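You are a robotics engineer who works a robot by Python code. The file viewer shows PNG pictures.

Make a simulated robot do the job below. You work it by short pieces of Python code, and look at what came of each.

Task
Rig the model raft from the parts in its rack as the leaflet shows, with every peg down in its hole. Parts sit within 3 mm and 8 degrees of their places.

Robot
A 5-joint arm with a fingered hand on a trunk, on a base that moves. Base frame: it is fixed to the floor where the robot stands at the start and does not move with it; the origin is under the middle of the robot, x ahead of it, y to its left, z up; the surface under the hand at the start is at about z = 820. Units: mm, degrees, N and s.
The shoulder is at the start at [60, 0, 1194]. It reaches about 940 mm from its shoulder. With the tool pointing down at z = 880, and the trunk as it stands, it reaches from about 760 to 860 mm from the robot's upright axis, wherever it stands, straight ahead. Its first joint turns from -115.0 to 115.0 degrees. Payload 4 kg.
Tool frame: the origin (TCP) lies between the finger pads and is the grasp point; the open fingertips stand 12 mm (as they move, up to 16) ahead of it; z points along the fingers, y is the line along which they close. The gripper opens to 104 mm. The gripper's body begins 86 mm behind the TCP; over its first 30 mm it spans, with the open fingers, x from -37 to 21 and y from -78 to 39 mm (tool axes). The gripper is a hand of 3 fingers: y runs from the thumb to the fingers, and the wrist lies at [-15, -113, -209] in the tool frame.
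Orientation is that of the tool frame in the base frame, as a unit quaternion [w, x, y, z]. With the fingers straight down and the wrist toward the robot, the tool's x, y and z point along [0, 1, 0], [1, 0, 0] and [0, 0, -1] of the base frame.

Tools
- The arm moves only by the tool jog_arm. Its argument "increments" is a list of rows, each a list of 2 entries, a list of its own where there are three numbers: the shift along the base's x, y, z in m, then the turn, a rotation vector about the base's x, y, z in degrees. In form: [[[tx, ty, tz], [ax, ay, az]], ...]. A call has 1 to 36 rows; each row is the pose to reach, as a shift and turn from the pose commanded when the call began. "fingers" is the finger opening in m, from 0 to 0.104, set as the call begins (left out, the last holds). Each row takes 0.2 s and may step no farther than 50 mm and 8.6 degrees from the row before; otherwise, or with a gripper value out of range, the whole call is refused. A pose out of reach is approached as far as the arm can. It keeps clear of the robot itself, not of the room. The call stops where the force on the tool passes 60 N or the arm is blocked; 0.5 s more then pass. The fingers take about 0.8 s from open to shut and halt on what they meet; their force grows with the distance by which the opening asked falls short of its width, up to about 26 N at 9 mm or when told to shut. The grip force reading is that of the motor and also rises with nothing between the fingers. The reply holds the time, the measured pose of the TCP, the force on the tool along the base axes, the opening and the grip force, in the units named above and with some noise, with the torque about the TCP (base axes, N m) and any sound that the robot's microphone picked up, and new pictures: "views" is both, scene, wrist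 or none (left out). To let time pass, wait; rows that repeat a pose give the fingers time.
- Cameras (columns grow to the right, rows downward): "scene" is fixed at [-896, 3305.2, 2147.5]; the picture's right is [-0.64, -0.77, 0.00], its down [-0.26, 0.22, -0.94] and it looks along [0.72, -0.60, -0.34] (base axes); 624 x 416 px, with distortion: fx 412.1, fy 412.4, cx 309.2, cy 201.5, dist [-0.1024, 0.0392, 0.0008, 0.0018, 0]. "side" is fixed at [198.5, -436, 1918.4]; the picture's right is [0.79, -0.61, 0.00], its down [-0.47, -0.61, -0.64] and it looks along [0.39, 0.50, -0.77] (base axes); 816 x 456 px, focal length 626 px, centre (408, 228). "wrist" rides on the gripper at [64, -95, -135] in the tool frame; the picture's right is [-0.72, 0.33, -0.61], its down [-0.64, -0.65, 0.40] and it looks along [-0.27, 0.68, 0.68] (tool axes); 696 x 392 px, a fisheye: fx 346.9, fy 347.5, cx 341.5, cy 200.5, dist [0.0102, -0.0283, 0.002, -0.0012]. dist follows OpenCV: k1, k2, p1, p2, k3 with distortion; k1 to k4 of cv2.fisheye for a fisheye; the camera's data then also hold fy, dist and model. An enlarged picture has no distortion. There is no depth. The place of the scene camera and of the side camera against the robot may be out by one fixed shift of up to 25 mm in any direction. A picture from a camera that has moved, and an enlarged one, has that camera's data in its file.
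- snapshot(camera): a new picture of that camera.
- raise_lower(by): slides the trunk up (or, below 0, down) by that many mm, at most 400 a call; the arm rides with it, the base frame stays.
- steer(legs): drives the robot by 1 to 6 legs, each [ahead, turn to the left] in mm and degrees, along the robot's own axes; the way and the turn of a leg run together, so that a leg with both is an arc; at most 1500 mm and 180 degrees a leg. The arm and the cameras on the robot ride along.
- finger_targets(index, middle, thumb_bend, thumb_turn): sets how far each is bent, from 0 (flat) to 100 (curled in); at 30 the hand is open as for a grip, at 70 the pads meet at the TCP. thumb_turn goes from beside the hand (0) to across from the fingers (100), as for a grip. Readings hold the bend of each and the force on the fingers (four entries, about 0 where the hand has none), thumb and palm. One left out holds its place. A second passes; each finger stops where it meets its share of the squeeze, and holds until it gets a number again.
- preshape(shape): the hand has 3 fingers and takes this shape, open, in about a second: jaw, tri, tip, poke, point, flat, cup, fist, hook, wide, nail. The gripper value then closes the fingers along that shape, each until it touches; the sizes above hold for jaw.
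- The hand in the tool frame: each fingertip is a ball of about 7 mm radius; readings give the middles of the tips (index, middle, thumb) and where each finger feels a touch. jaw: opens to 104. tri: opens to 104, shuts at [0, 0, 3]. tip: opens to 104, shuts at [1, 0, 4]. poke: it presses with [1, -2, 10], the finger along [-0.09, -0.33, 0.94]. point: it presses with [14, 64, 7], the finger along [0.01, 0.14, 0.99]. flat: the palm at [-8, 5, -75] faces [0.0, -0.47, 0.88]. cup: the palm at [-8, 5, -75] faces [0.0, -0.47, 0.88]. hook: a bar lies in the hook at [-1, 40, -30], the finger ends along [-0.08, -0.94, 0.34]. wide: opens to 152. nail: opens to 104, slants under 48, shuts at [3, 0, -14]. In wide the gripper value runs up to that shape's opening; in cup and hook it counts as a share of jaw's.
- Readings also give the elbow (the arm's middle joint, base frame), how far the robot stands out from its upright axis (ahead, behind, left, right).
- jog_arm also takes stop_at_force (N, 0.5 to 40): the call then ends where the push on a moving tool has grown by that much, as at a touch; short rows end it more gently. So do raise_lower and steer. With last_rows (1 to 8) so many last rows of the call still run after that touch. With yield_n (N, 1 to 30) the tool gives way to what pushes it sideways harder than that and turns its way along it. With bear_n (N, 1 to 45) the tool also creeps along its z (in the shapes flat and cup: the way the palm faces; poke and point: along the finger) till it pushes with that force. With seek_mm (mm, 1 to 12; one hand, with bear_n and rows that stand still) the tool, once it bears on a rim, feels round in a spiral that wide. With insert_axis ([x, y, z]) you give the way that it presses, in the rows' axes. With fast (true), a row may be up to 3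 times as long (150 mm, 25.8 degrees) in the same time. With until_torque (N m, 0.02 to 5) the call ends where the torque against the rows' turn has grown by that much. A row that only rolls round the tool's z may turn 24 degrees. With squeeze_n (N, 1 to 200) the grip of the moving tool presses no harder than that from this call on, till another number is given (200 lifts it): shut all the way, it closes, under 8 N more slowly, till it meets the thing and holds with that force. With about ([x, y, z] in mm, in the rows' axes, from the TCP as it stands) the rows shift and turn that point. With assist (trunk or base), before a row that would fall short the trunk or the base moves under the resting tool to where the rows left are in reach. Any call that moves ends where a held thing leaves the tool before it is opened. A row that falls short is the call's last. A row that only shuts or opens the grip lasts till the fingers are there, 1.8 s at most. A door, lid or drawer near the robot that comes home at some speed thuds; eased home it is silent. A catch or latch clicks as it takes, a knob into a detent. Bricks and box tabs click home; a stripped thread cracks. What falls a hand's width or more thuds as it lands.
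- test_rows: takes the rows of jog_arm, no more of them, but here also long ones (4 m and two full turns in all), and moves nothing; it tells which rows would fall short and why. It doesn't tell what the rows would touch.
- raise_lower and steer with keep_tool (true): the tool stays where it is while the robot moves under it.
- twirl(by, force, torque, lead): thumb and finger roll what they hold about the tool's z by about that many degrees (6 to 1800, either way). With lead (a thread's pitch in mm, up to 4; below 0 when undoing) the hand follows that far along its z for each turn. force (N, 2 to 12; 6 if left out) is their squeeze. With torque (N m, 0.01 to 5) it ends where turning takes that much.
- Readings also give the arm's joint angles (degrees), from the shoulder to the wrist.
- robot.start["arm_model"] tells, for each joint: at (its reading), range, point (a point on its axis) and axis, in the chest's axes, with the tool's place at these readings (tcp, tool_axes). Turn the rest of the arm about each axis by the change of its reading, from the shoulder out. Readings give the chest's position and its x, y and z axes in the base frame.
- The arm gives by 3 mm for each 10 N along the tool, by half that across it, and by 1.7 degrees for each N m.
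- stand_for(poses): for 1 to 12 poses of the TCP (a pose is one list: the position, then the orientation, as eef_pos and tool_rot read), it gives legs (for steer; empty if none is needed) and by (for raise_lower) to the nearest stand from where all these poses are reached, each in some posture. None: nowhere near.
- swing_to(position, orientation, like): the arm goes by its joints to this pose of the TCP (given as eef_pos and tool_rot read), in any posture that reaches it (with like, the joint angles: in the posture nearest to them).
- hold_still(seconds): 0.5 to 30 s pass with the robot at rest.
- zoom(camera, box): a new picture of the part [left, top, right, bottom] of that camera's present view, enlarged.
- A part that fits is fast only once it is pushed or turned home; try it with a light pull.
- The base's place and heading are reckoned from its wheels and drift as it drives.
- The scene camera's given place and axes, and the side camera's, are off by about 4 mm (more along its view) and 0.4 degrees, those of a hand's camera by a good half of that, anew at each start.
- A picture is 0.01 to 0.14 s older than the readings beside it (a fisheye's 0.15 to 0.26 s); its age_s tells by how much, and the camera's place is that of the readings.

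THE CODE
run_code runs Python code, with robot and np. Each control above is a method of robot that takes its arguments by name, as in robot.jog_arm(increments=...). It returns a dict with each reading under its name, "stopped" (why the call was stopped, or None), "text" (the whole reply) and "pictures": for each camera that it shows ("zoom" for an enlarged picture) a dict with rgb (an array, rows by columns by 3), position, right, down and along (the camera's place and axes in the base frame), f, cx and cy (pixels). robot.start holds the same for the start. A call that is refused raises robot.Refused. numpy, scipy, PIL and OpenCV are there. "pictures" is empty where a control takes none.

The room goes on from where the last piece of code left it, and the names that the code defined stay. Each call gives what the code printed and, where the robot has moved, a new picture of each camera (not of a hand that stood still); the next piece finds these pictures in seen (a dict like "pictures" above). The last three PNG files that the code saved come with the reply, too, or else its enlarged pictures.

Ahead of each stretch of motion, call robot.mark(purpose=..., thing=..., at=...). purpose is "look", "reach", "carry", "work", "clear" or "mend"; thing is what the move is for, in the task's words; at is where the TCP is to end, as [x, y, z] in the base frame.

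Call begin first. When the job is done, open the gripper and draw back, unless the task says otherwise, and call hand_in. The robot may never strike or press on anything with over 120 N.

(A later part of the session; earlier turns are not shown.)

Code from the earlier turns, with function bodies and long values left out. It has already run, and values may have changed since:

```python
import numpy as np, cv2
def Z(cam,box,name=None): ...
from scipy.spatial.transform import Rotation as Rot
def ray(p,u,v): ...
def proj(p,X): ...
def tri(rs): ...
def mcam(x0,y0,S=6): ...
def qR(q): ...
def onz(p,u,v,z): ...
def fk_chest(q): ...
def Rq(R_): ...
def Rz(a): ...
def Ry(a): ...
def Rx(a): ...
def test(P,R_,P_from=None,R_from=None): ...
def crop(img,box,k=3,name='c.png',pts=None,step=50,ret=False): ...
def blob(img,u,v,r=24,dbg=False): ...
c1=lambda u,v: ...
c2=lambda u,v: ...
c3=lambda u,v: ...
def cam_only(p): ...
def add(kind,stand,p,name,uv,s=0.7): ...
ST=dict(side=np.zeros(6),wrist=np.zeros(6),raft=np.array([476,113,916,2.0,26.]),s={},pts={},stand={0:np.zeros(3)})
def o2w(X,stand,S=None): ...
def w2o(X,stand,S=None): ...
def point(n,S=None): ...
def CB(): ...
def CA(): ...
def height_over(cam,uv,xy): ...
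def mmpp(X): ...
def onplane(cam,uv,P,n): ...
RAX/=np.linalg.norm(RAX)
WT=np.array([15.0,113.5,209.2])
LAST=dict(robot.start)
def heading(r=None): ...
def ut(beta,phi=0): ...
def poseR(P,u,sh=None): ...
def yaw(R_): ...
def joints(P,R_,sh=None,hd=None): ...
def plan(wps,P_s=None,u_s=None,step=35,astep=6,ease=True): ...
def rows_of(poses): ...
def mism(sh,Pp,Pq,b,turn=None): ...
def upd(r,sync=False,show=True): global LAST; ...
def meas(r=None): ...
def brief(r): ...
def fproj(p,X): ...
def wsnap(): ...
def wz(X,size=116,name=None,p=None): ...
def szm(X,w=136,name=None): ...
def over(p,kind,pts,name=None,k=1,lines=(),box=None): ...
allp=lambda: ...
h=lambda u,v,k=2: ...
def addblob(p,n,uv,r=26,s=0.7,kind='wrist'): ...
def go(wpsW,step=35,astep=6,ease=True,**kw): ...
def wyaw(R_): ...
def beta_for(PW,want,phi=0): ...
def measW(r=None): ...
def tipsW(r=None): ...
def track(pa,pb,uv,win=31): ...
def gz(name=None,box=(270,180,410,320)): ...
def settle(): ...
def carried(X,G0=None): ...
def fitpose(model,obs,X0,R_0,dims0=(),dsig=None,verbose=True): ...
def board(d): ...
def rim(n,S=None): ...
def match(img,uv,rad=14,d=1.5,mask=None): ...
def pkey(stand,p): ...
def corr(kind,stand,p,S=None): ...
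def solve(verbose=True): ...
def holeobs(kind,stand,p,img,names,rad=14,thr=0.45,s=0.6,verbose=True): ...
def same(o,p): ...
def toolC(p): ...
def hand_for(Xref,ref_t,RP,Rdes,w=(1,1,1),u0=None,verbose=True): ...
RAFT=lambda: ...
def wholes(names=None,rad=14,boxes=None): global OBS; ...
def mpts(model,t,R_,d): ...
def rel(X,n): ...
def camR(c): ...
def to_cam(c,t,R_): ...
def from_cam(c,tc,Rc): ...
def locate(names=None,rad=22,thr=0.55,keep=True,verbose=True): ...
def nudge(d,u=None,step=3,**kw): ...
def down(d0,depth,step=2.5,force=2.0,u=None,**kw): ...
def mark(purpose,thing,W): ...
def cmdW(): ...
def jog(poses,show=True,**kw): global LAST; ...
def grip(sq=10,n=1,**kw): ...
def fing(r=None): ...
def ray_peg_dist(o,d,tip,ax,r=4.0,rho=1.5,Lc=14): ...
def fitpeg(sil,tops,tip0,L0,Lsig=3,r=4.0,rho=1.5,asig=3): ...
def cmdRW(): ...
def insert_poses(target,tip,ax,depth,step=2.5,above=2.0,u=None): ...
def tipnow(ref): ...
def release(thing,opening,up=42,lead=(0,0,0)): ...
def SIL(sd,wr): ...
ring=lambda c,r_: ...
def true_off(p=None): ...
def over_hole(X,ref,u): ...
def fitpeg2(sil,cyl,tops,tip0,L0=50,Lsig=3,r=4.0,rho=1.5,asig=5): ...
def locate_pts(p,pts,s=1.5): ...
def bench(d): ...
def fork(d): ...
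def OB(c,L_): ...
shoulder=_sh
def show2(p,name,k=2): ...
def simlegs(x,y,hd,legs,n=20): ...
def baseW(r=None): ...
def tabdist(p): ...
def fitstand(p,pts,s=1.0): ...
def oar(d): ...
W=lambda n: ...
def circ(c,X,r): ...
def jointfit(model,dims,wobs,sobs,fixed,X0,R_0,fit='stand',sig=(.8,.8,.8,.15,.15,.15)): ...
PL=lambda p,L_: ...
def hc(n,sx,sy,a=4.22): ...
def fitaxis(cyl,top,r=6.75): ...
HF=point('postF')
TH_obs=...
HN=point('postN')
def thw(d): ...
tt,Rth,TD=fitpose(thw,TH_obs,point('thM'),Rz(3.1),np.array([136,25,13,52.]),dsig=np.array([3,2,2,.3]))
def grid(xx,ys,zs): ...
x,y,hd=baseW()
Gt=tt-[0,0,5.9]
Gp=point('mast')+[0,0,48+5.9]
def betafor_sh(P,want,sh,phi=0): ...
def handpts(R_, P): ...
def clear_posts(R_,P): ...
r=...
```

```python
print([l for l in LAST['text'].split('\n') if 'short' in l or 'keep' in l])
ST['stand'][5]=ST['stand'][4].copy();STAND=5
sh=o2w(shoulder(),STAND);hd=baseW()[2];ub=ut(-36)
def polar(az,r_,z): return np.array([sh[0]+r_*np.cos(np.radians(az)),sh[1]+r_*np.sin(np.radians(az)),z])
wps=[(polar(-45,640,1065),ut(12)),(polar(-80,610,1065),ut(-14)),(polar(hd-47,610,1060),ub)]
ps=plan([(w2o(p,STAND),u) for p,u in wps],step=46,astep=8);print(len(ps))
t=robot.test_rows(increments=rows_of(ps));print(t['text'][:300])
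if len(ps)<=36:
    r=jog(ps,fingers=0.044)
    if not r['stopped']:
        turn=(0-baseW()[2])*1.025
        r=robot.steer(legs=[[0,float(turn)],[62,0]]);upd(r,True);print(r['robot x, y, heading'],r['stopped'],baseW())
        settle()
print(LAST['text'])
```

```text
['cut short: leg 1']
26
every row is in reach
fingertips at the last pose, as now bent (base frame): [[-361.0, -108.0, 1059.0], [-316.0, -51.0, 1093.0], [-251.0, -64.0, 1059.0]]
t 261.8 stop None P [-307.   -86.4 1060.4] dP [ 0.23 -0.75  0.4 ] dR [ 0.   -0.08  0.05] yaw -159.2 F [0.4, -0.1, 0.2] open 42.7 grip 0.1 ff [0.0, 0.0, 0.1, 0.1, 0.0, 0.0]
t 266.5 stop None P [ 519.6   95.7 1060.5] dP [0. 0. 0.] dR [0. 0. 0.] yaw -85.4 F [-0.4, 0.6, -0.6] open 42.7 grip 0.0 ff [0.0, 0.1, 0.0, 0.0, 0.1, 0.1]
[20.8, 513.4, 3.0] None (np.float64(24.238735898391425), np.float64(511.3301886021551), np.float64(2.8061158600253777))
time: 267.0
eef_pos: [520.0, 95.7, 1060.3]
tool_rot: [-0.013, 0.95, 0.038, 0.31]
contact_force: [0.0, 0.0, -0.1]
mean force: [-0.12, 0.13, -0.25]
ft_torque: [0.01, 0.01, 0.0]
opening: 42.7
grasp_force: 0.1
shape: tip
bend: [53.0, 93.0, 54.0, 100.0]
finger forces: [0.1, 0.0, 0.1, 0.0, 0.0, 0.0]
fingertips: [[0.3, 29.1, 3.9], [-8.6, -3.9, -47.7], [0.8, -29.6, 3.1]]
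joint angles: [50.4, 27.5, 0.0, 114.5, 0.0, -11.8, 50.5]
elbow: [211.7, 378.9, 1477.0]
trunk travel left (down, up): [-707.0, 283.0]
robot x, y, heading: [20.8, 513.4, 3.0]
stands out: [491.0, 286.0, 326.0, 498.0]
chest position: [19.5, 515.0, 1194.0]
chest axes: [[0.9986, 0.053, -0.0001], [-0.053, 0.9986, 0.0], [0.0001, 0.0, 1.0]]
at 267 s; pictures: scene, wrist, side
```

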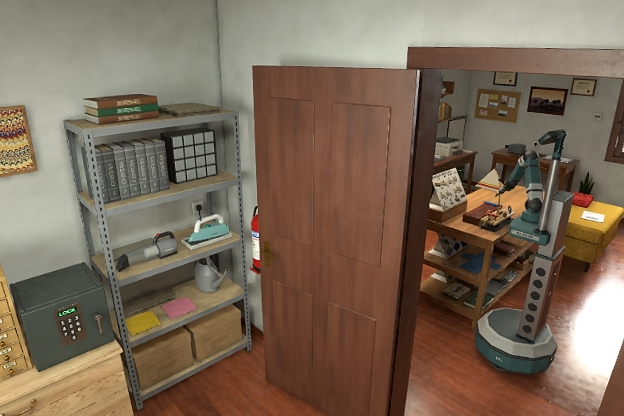

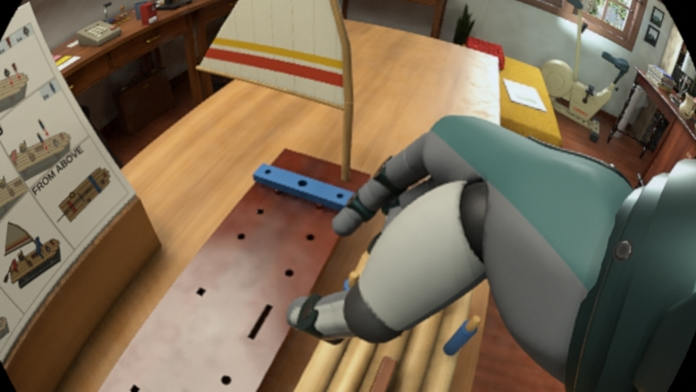

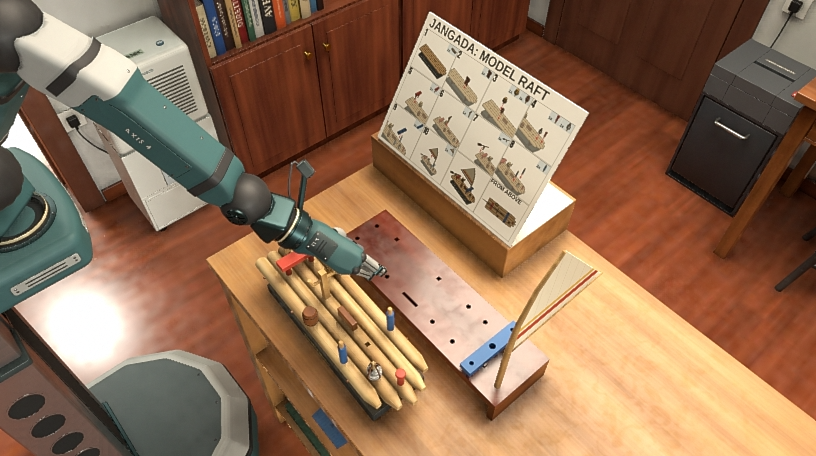

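```python
za=Z('wrist',[170,140,380,350]);zm=Z('wrist',[190,0,390,200])
names=['roar','rp1','rsAX','rsAN','rsFN','rsFX','thM','thN','thF','rFR']
over(za,'wrist',[point(n) for n in names],'a.png',2)
print({n:np.round(proj(corr('wrist',STAND,za),point(n))*2) for n in names})
show2(zm,'b.png')
sm=Z('side',[420,240,680,400]);show2(sm,'c.png')
```

```text
{'roar': array([ 191., 1000.]), 'rp1': array([483., 630.]), 'rsAX': array([ 485., 1289.]), 'rsAN': array([ 526., 1306.]), 'rsFN': array([ 668., 1065.]), 'rsFX': array([ 630., 1049.]), 'thM': array([857., 308.]), 'thN': array([1078.,  379.]), 'thF': array([647., 241.]), 'rFR': array([756.,  96.])}
at 267 s; pictures: a.png, b.png, c.png
```

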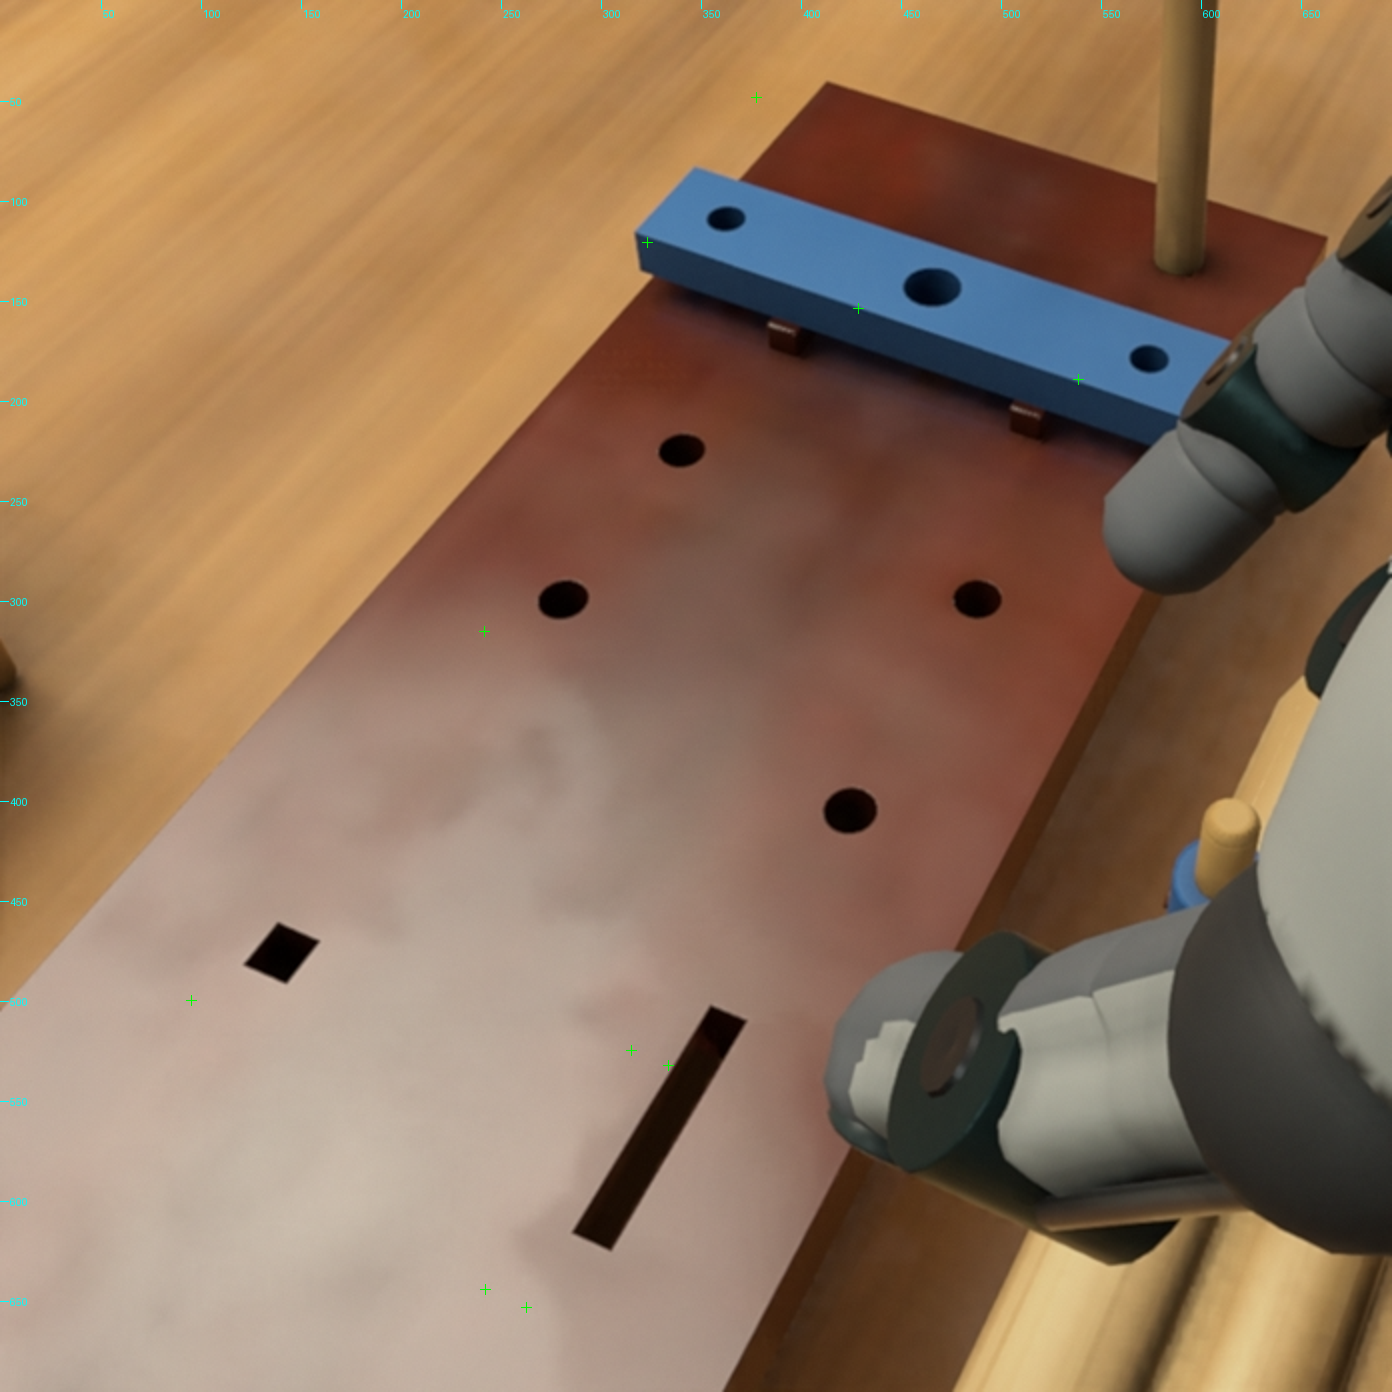

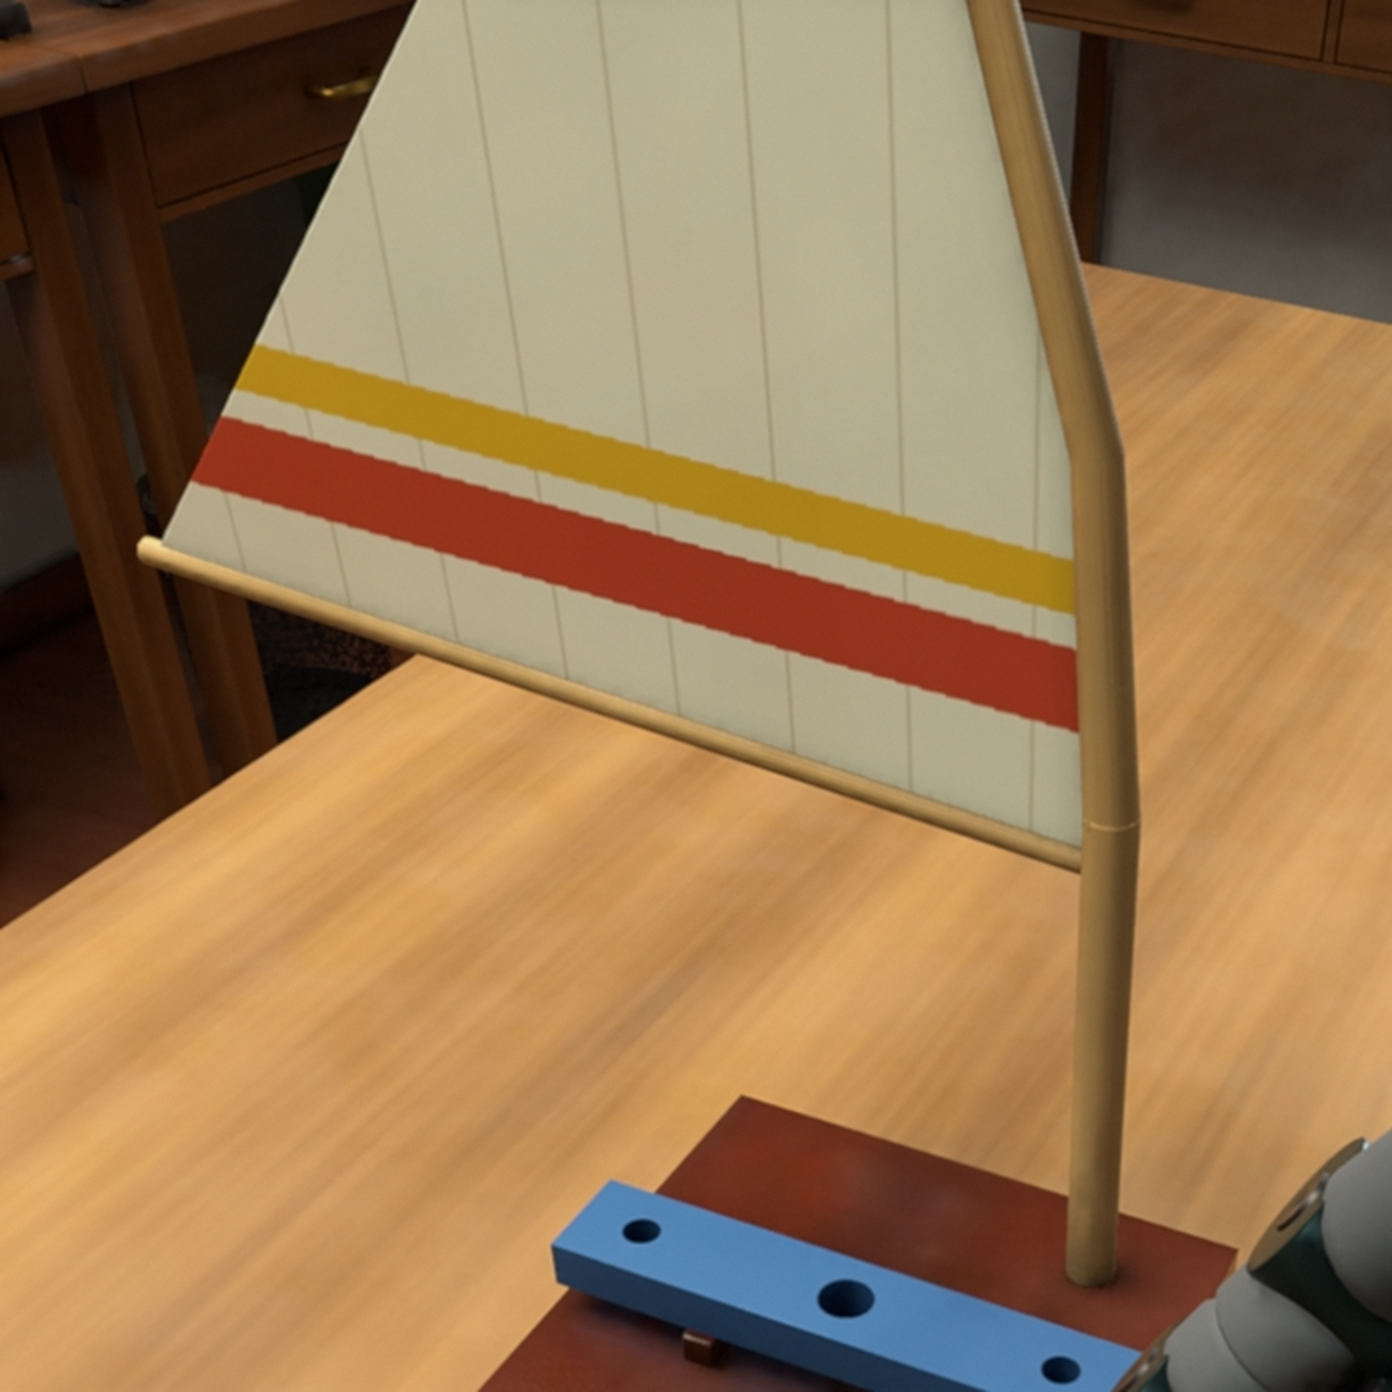

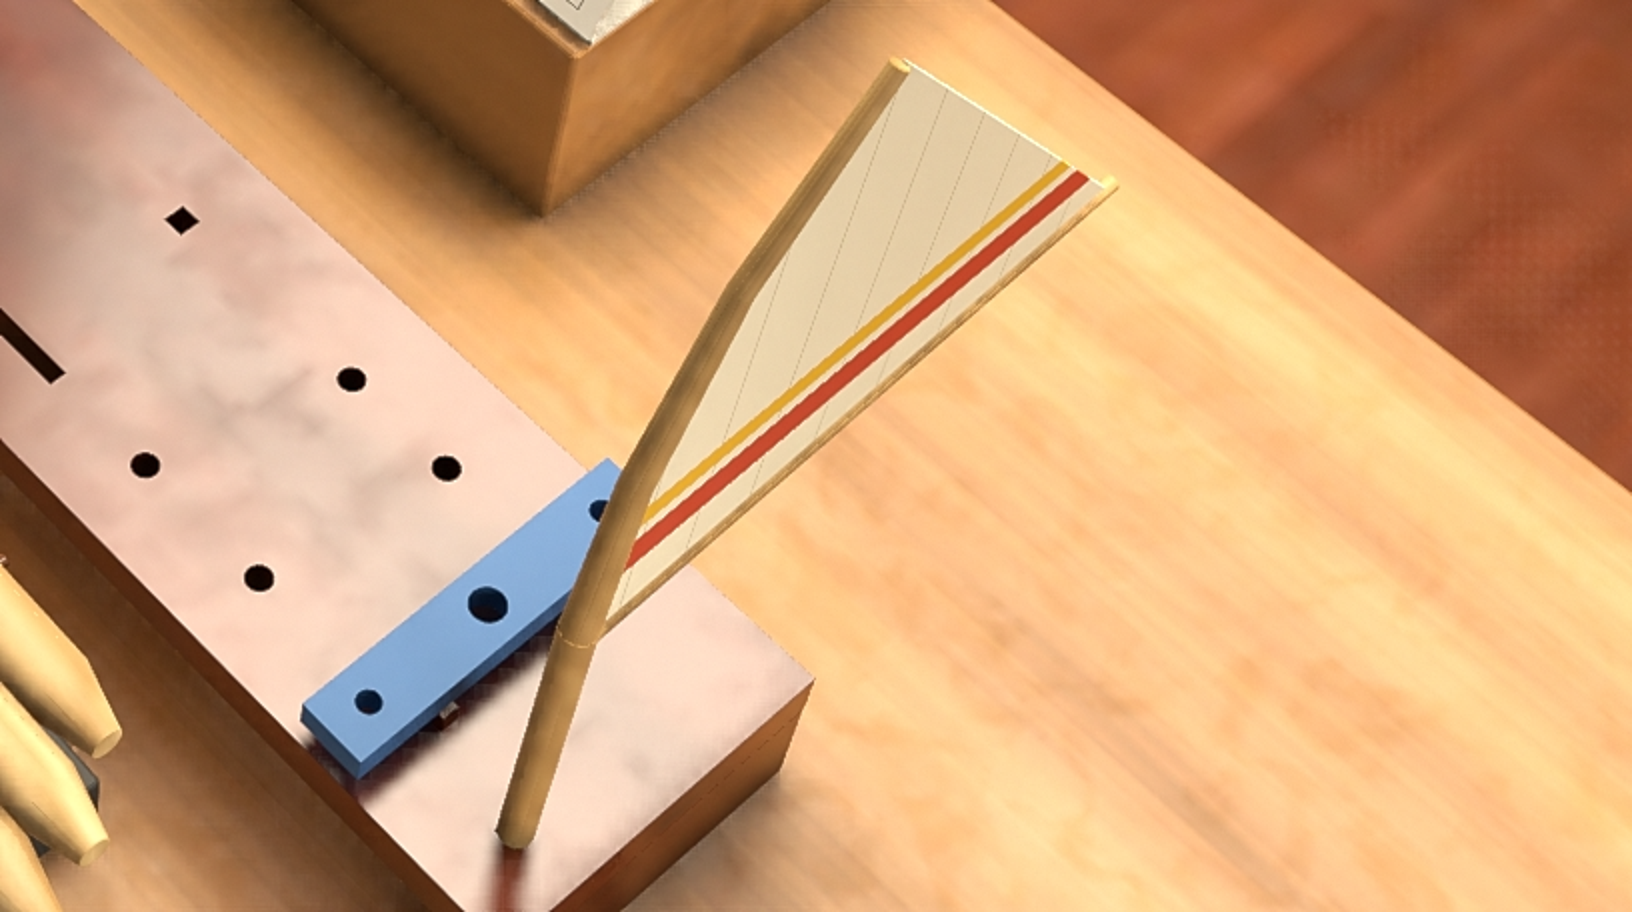

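```python
cs=corr('side',0,sm)
for n,uv in(('rp2',(446,468)),('rboll',(259,577)),('rkeg',(145,464))): ST['pts'][n]=onz(cs,*h(*uv),884.3)
Mt=thw(TD);TW=lambda n:tt+Rz(2.95)@np.array(Mt[n])
pts=[('roar',(282,953)),('rp1',(563,599)),('rp2',(682,450)),('rboll',(977,599)),('rkeg',(850,810)),('rsAX',(572,1233)),('rsAN',(611,1250)),('rsFN',(747,1021)),('rsFX',(711,1006)),('rFR',(827,82)),('rNR',(1327,238))]
fitstand(za,pts)
cw=locate_pts(za,[(n,h(*uv)) for n,uv in pts],s=1.0)
print(baseW(),true_off(za))
obs=OB(cw,[('hm',(932,287),1),('hn',(1149,358),1),('hx',(726,218),1),('tfx',(695,166),1),('tax',(635,232),1),('bax',(641,270),1)])+[o for o in TH_obs[9:]]
tt,Rth,TD=fitpose(thw,obs,tt,Rz(2.95),TD,dsig=np.array([.5,.5,.5,.2]))
Gt=tt-[0,0,TD[2]/2];yth=Rot.from_matrix(Rth).as_euler('xyz',degrees=True)[2]
bt=beta_for(Gt,yth-90);uth=ut(bt);R_=poseR(w2o(Gt,STAND),uth);print(bt,joints(w2o(Gt,STAND),R_))
Rw=Rz(ST['stand'][STAND][2])@R_;print('wrist',Gt-Rw@WT,clear_posts(Rw,Gt))
```

```text
stand [8.95 7.65 0.9 ] rms 0.61 [ 0.4 -1.4  0.4 -0.8 -0.1 -0.3 -0.5 -0.4 -0.6  0.3 -0.3  0.8  0.2  1.3  0.4  0.4 -0.1 -0.1 -0.5 -0.6  0.6 -0.7]
corr [-0.28  0.35  0.17 -0.04 -0.03 -0.  ] rms 0.49
(np.float64(23.34580879592534), np.float64(512.7205801341685), np.float64(3.8965282660855625)) (array([ 0.25, -3.42, -0.1 ]), array([ 0.4 ,  0.01, -0.2 ]))
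t [654.53 -92.51 904.11] rot [ 0.55 -0.11  2.95] dims [135.91  25.83  11.66  51.92] rms 0.36 sd [0.13 0.11 0.24 0.88 0.23 0.11]
-35.60337966794739 [ 53.3  81.2  39.6   9.7 678.3]
wrist [ 514.88   13.94 1059.64] 26.130353473634795
at 267 s; pictures: none, as the robot has not moved
```

```python
cm=corr('wrist',STAND,zm);cs=corr('side',0,sm)
MP={}
for n,a,b in[('foot',(1091,1272),(514,833)),('j1',(1111,820),(579,632)),('j2',(1097,452),(737,288)),('boom',(143,548),(1113,182))]:
    MP[n],e=tri([ray(cm,*h(*a)),ray(cs,*h(*b))]);print(n,MP[n],np.round(e[0],2))
nrm=np.cross(MP['boom']-MP['foot'],MP['j2']-MP['foot']);nrm/=np.linalg.norm(nrm);print(nrm)
MP['top']=onplane(cs,h(899,64),MP['foot'],nrm);print(MP['top'])
print('mast in thwart frame',Rz(-yth)@(MP['foot']-tt),Rz(-yth)@(MP['j1']-tt))
OFF=true_off(za)[0]
Gt2=Gt+Rz(yth)@[3,0,0]
Gc=Gt2-Rw@[0.6,0.8,3.3]-OFF
mark('reach','blue thwart',Gc)
r=go([(Gc+[-20,40,75],uth),(Gc+[0,9,28],uth)],step=32,fingers=0.039)
settle();print(LAST['fingertips'])
g1=wz(Gt+[0,0,10],190);b1=szm(Gt+[-10,0,25],120)
show2(g1,'a.png');show2(b1,'b.png')
```

```text
foot [ 617.29 -148.76  884.07] 0.22
j1 [ 623.51 -148.69 1004.73] 0.05
j2 [ 653.72 -136.37 1093.97] 29.34
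boom [ 859.6  -136.11 1008.52] 0.28
[ 0.02 -1.    0.05]
[ 725.57 -130.52 1168.93]
mast in thwart frame [-40.08 -54.26 -20.04] [-33.87 -54.5  100.62]
t 269.8 stop None P [642.3 -88.9 929. ] dP [-0.64 -0.51  0.28] dR [-0.04  0.07  0.09] yaw -87.2 F [-0.1, -0.3, -0.6] open 39.7 grip 0.1 ff [0.0, 0.0, 0.0, 0.1, 0.0, 0.1]
[[0.2, 25.7, 3.7], [-8.6, -3.9, -47.7], [0.2, -27.4, 3.1]]
at 270 s; pictures: scene, wrist, side, a.png, b.png
```

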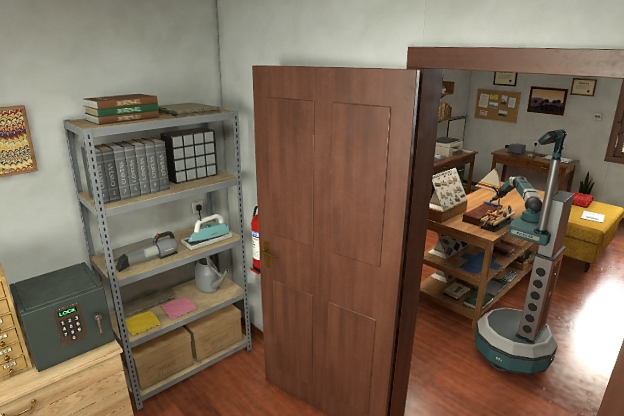

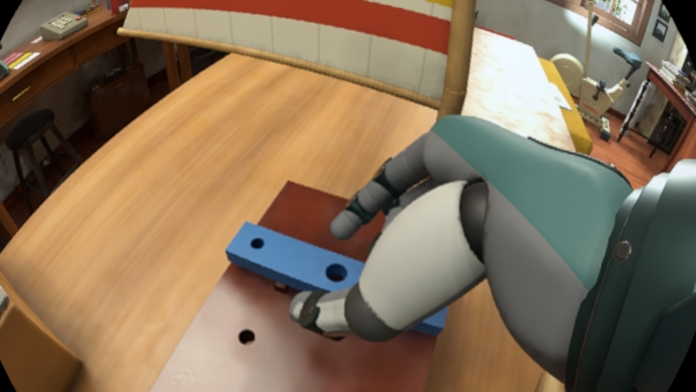

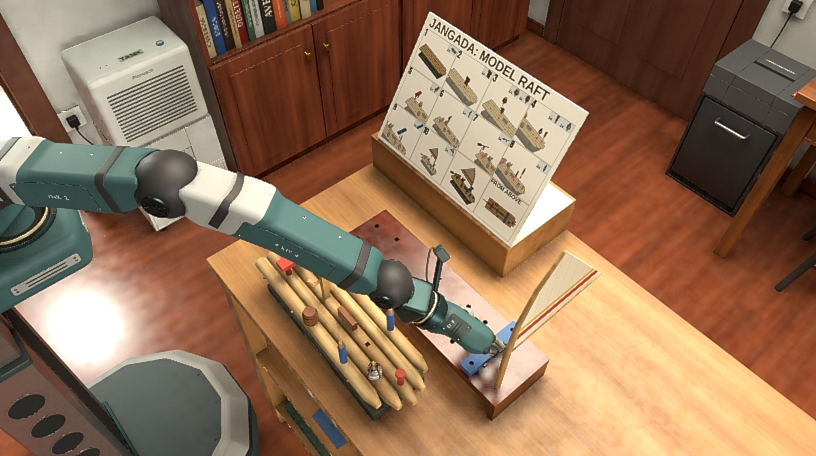

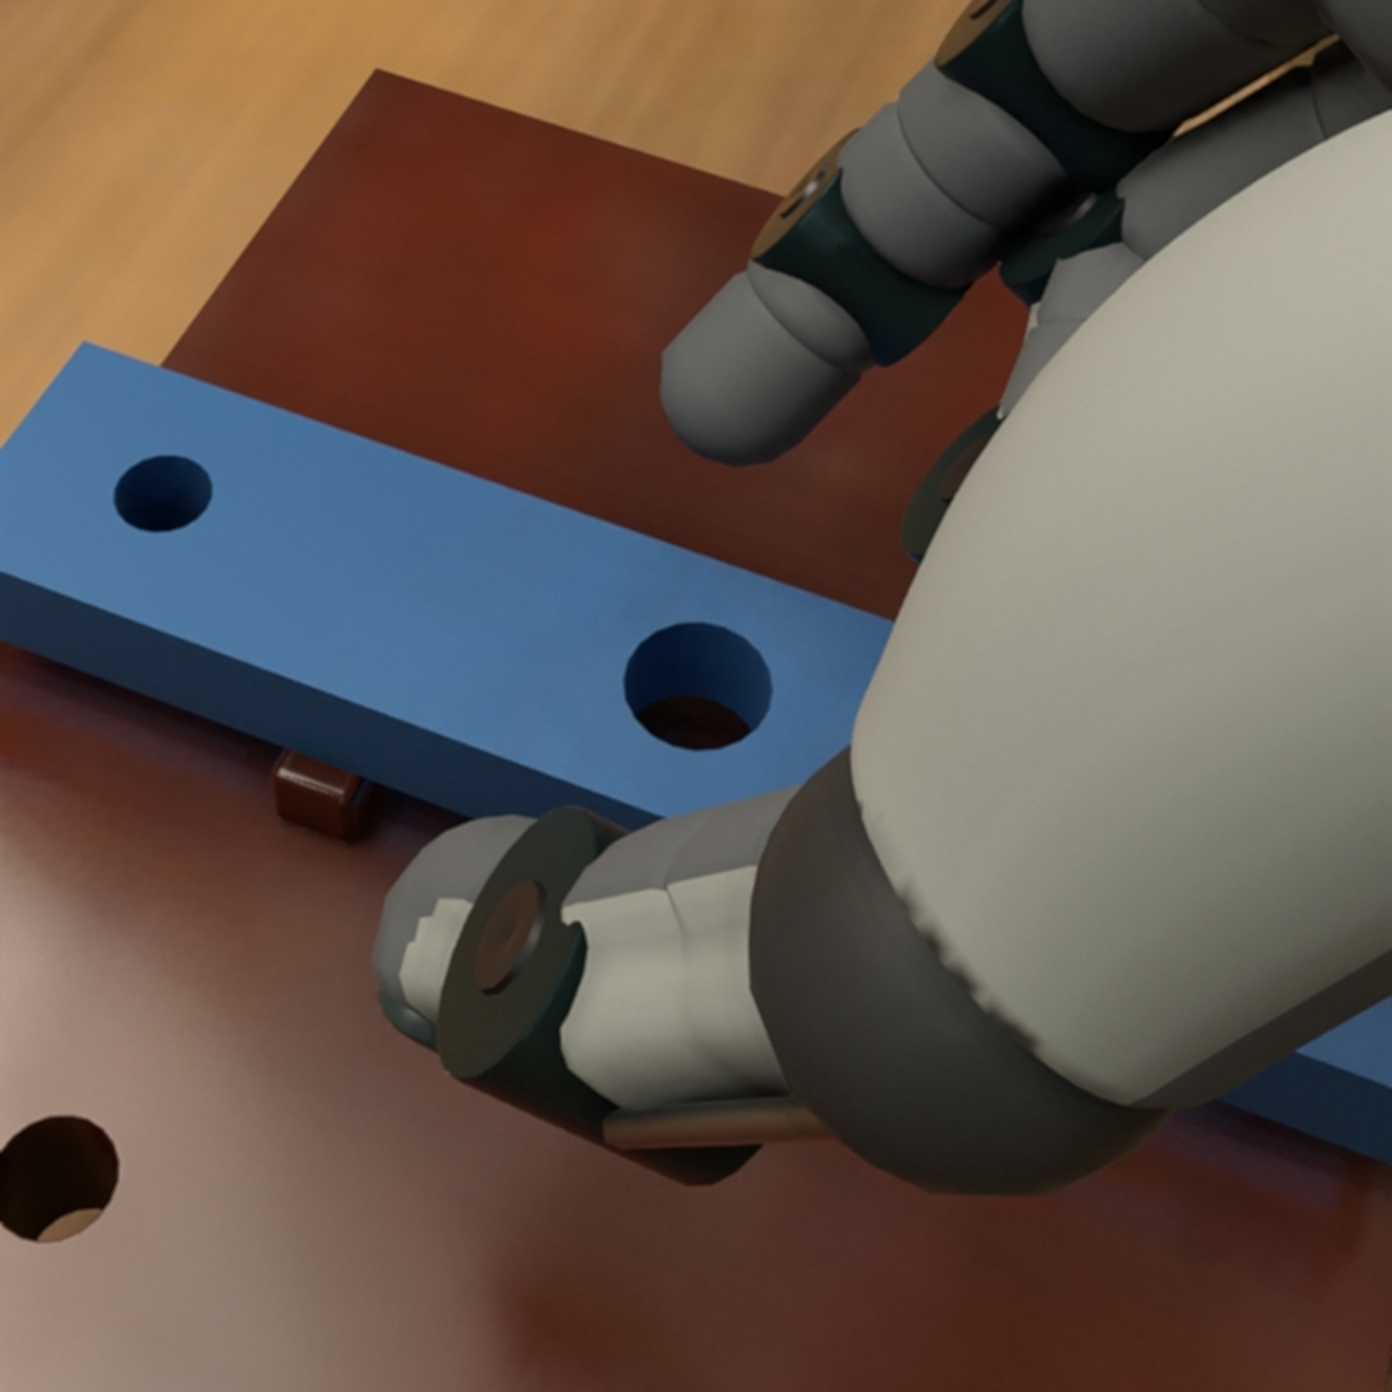

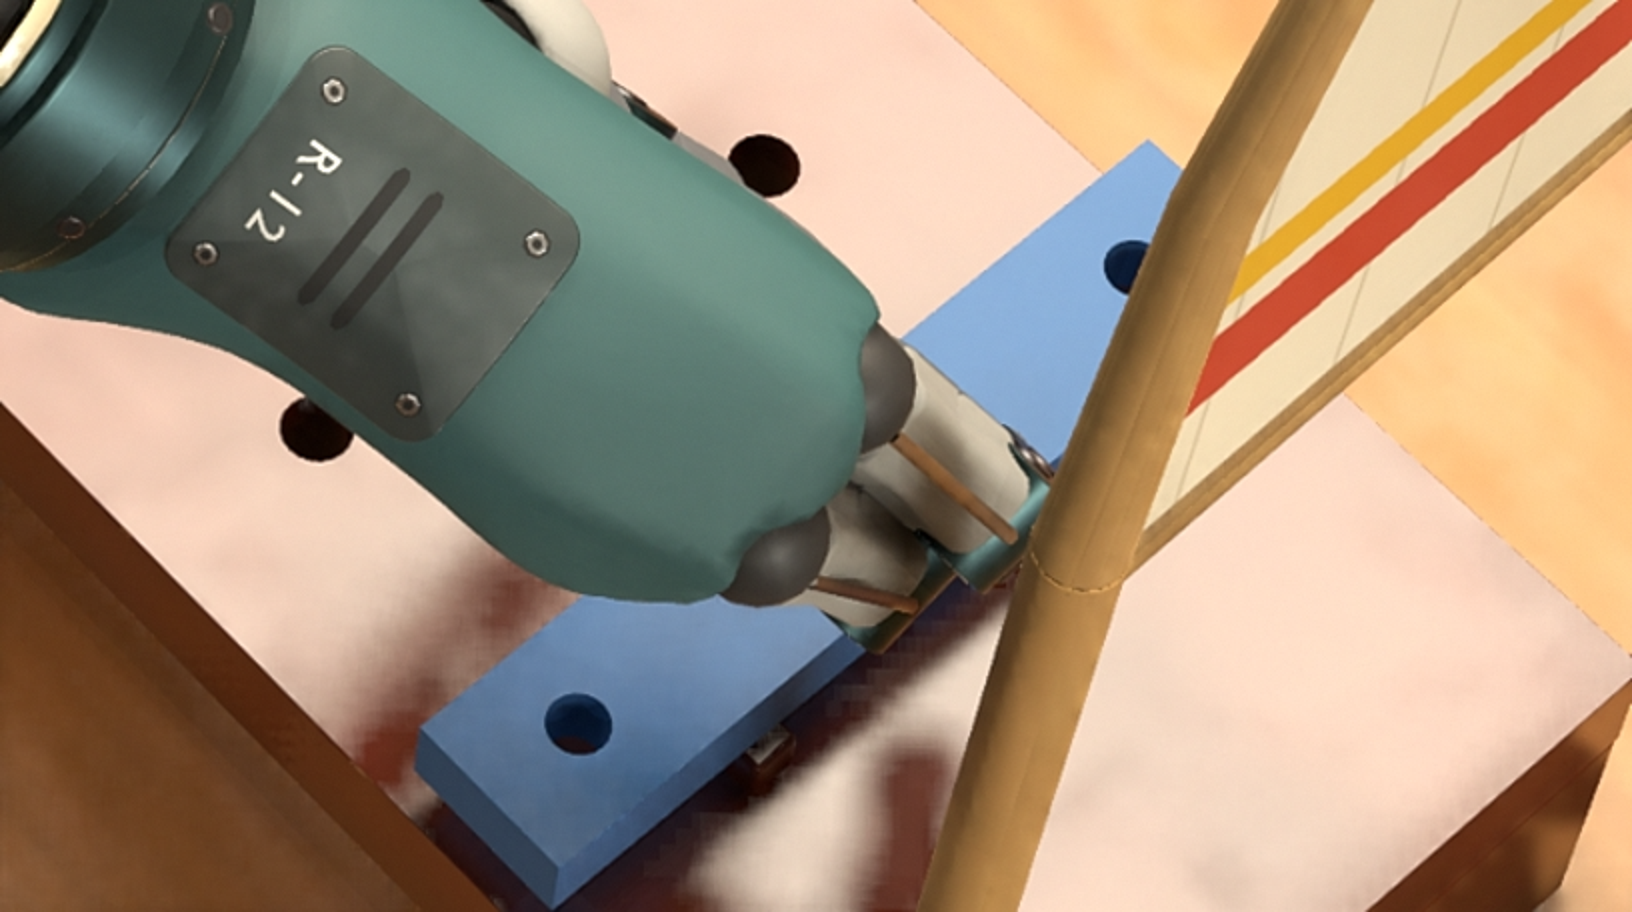

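```python
Mt=thw(TD);TW=lambda n:tt+Rth@np.array(Mt[n])
cw=locate_pts(g1,[(TW('hm'),h(698,686)),(TW('hx'),h(163,493)),(TW('tfx'),h(84,341)),('rFR',h(377,68)),('rp2',h(56,1179))],s=1.2)
off=true_off(g1)[0];print(off)
zk=Z('wrist',[330,120,440,230]);show2(zk,'a.png')
```

```text
corr [ 0.17 -1.61 -0.68 -0.01  0.03  0.01] rms 0.75
[ 0.09 -2.88  0.88]
at 270 s; pictures: a.png
```

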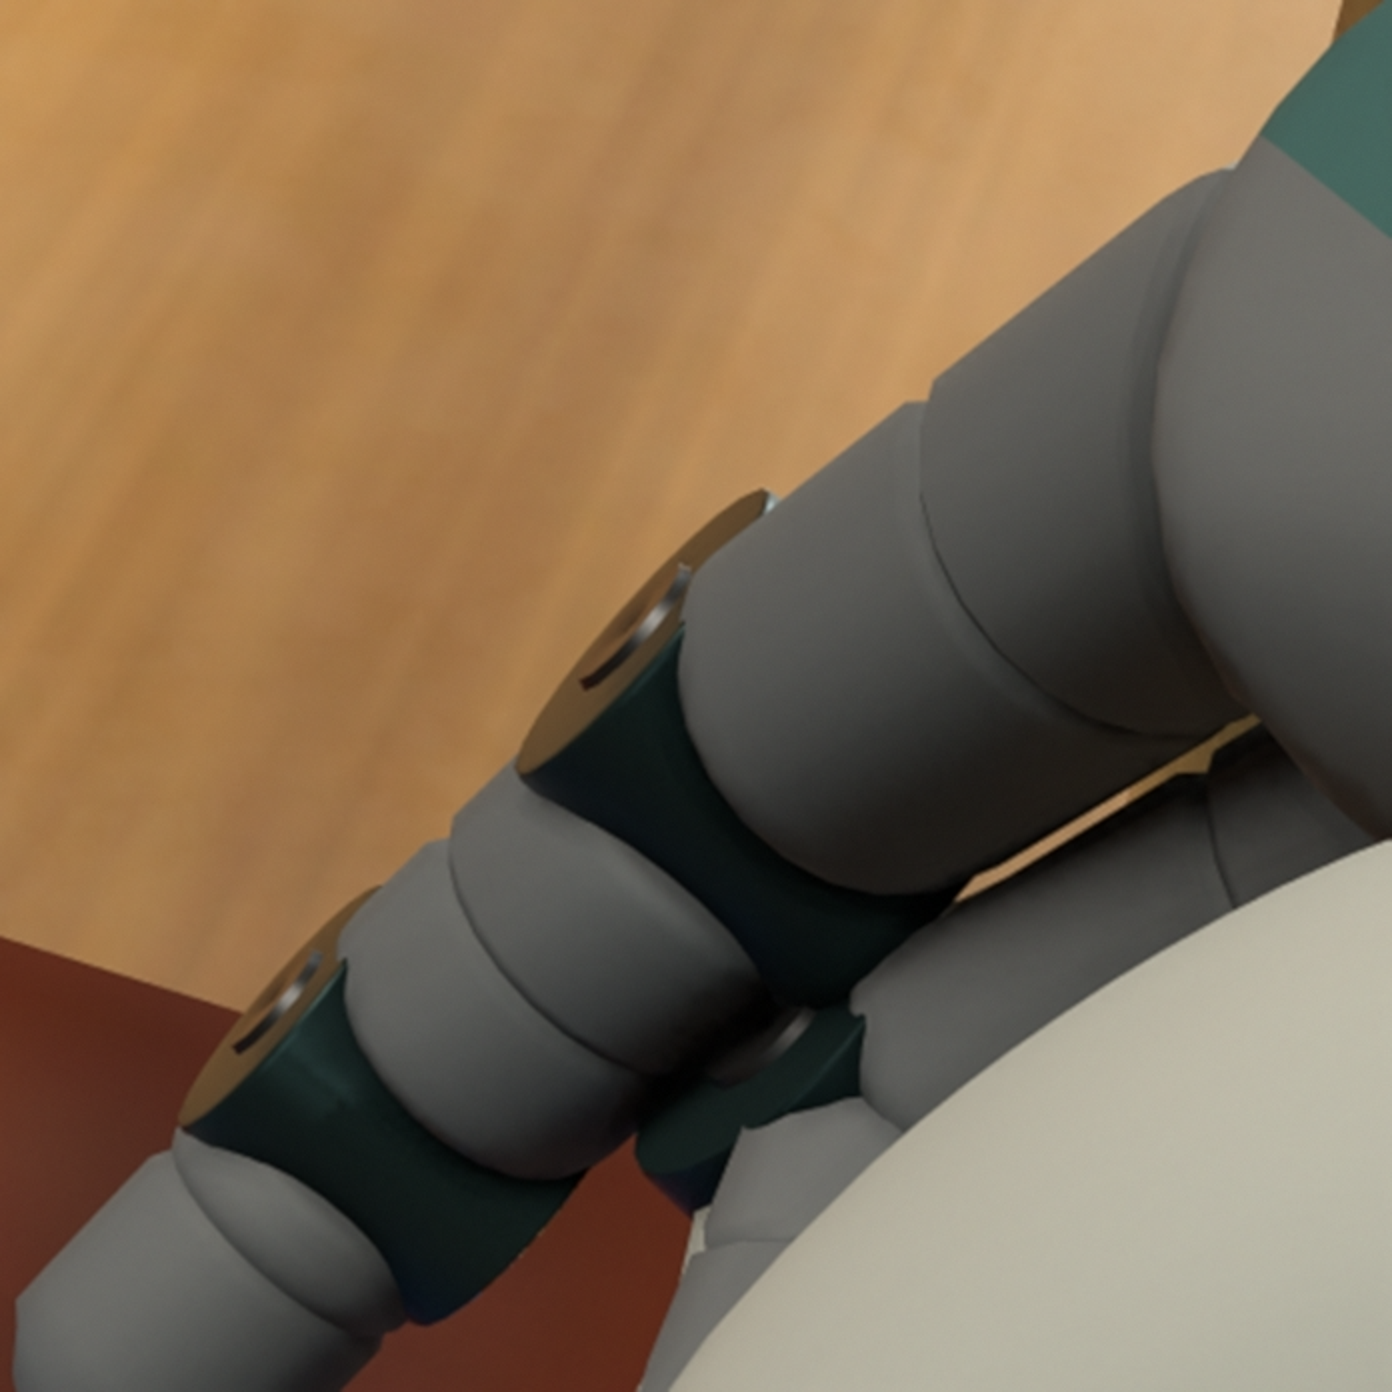

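```python
cs=corr('side',0,b1);ck=corr('wrist',STAND,zk)
X,e=tri([ray(ck,*h(632,622)),ray(cs,*h(1031,457))]);Pt=cmdW()+off;Rt=cmdRW()
pip=Rt.T@(X-Pt);print('PIP outer disc (tool)',pip,e)
OFF=off.copy();Rw=Rz(ST['stand'][STAND][2])@poseR(w2o(Gt,STAND),uth)
Gtrue=Gt2-Rw@[0.6,0.0,3.3];Gc=Gtrue-OFF
pc=pip-[9,0,0];mc=np.array([11,27,-72.])
for s in np.linspace(0,1,5):
    Q=Gtrue+Rw@(pc*(1-s)+mc*s);ms=MP['foot']+(MP['j1']-MP['foot'])*(Q[2]-884)/120.6;print(np.round(Q),round(np.linalg.norm((Q-ms)[:2])-6-9.5,1))
```

```text
PIP outer disc (tool) [ 12.03  39.56 -34.38] [np.float64(0.1505174603875313), np.float64(0.15051746038776376)]
[ 640. -133.  930.] 10.0
[ 636. -130.  939.] 8.8
[ 632. -127.  948.] 8.8
[ 628. -124.  957.] 10.0
[ 624. -121.  966.] 12.1
at 270 s; pictures: none, as the robot has not moved
```

```python
r=go([(Gc+[0,1.5,17],uth),(Gc+[0,0,8],uth),(Gc,uth)],step=7,ease=False,stop_at_force=1.8)
print(tipsW(r)-tt)
if not r['stopped']:
    r=grip(10);settle();print(LAST['fingertips'],LAST['touch'])
g1=wz(Gt+[10,0,0],190);b1=szm(Gt+[-10,0,15],120)
show2(g1,'a.png');show2(b1,'b.png')
```

```text
t 272.1 stop None P [643.8 -98.7 898.9] dP [ 0.82  0.03 -0.83] dR [-0.02  0.22  0.06] yaw -87.7 F [-1.0, -0.6, 0.4] open 39.7 grip 0.0 ff [0.1, 0.0, 0.0, 0.0, 0.0, 0.0]
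[[  5.04 -22.58  -8.11]
 [-33.48   4.93  28.7 ]
 [  1.75  30.42  -7.63]]
t 273.8 stop None P [643.8 -98.8 898.9] dP [ 0.82 -0.07 -0.83] dR [-0.02  0.22  0.06] yaw -87.7 F [-0.4, -0.7, 0.0] open 22.4 grip 10.1 ff [8.5, 0.0, 0.1, 0.0, 8.4, 0.0]
[[1.4, 17.6, 4.1], [-9.2, -3.6, -56.3], [-0.6, -18.5, 3.1]] [[1.3, 14.3, 3.9], None, [-0.1, -12.0, 2.3]]
at 274 s; pictures: scene, wrist, side, a.png, b.png
```

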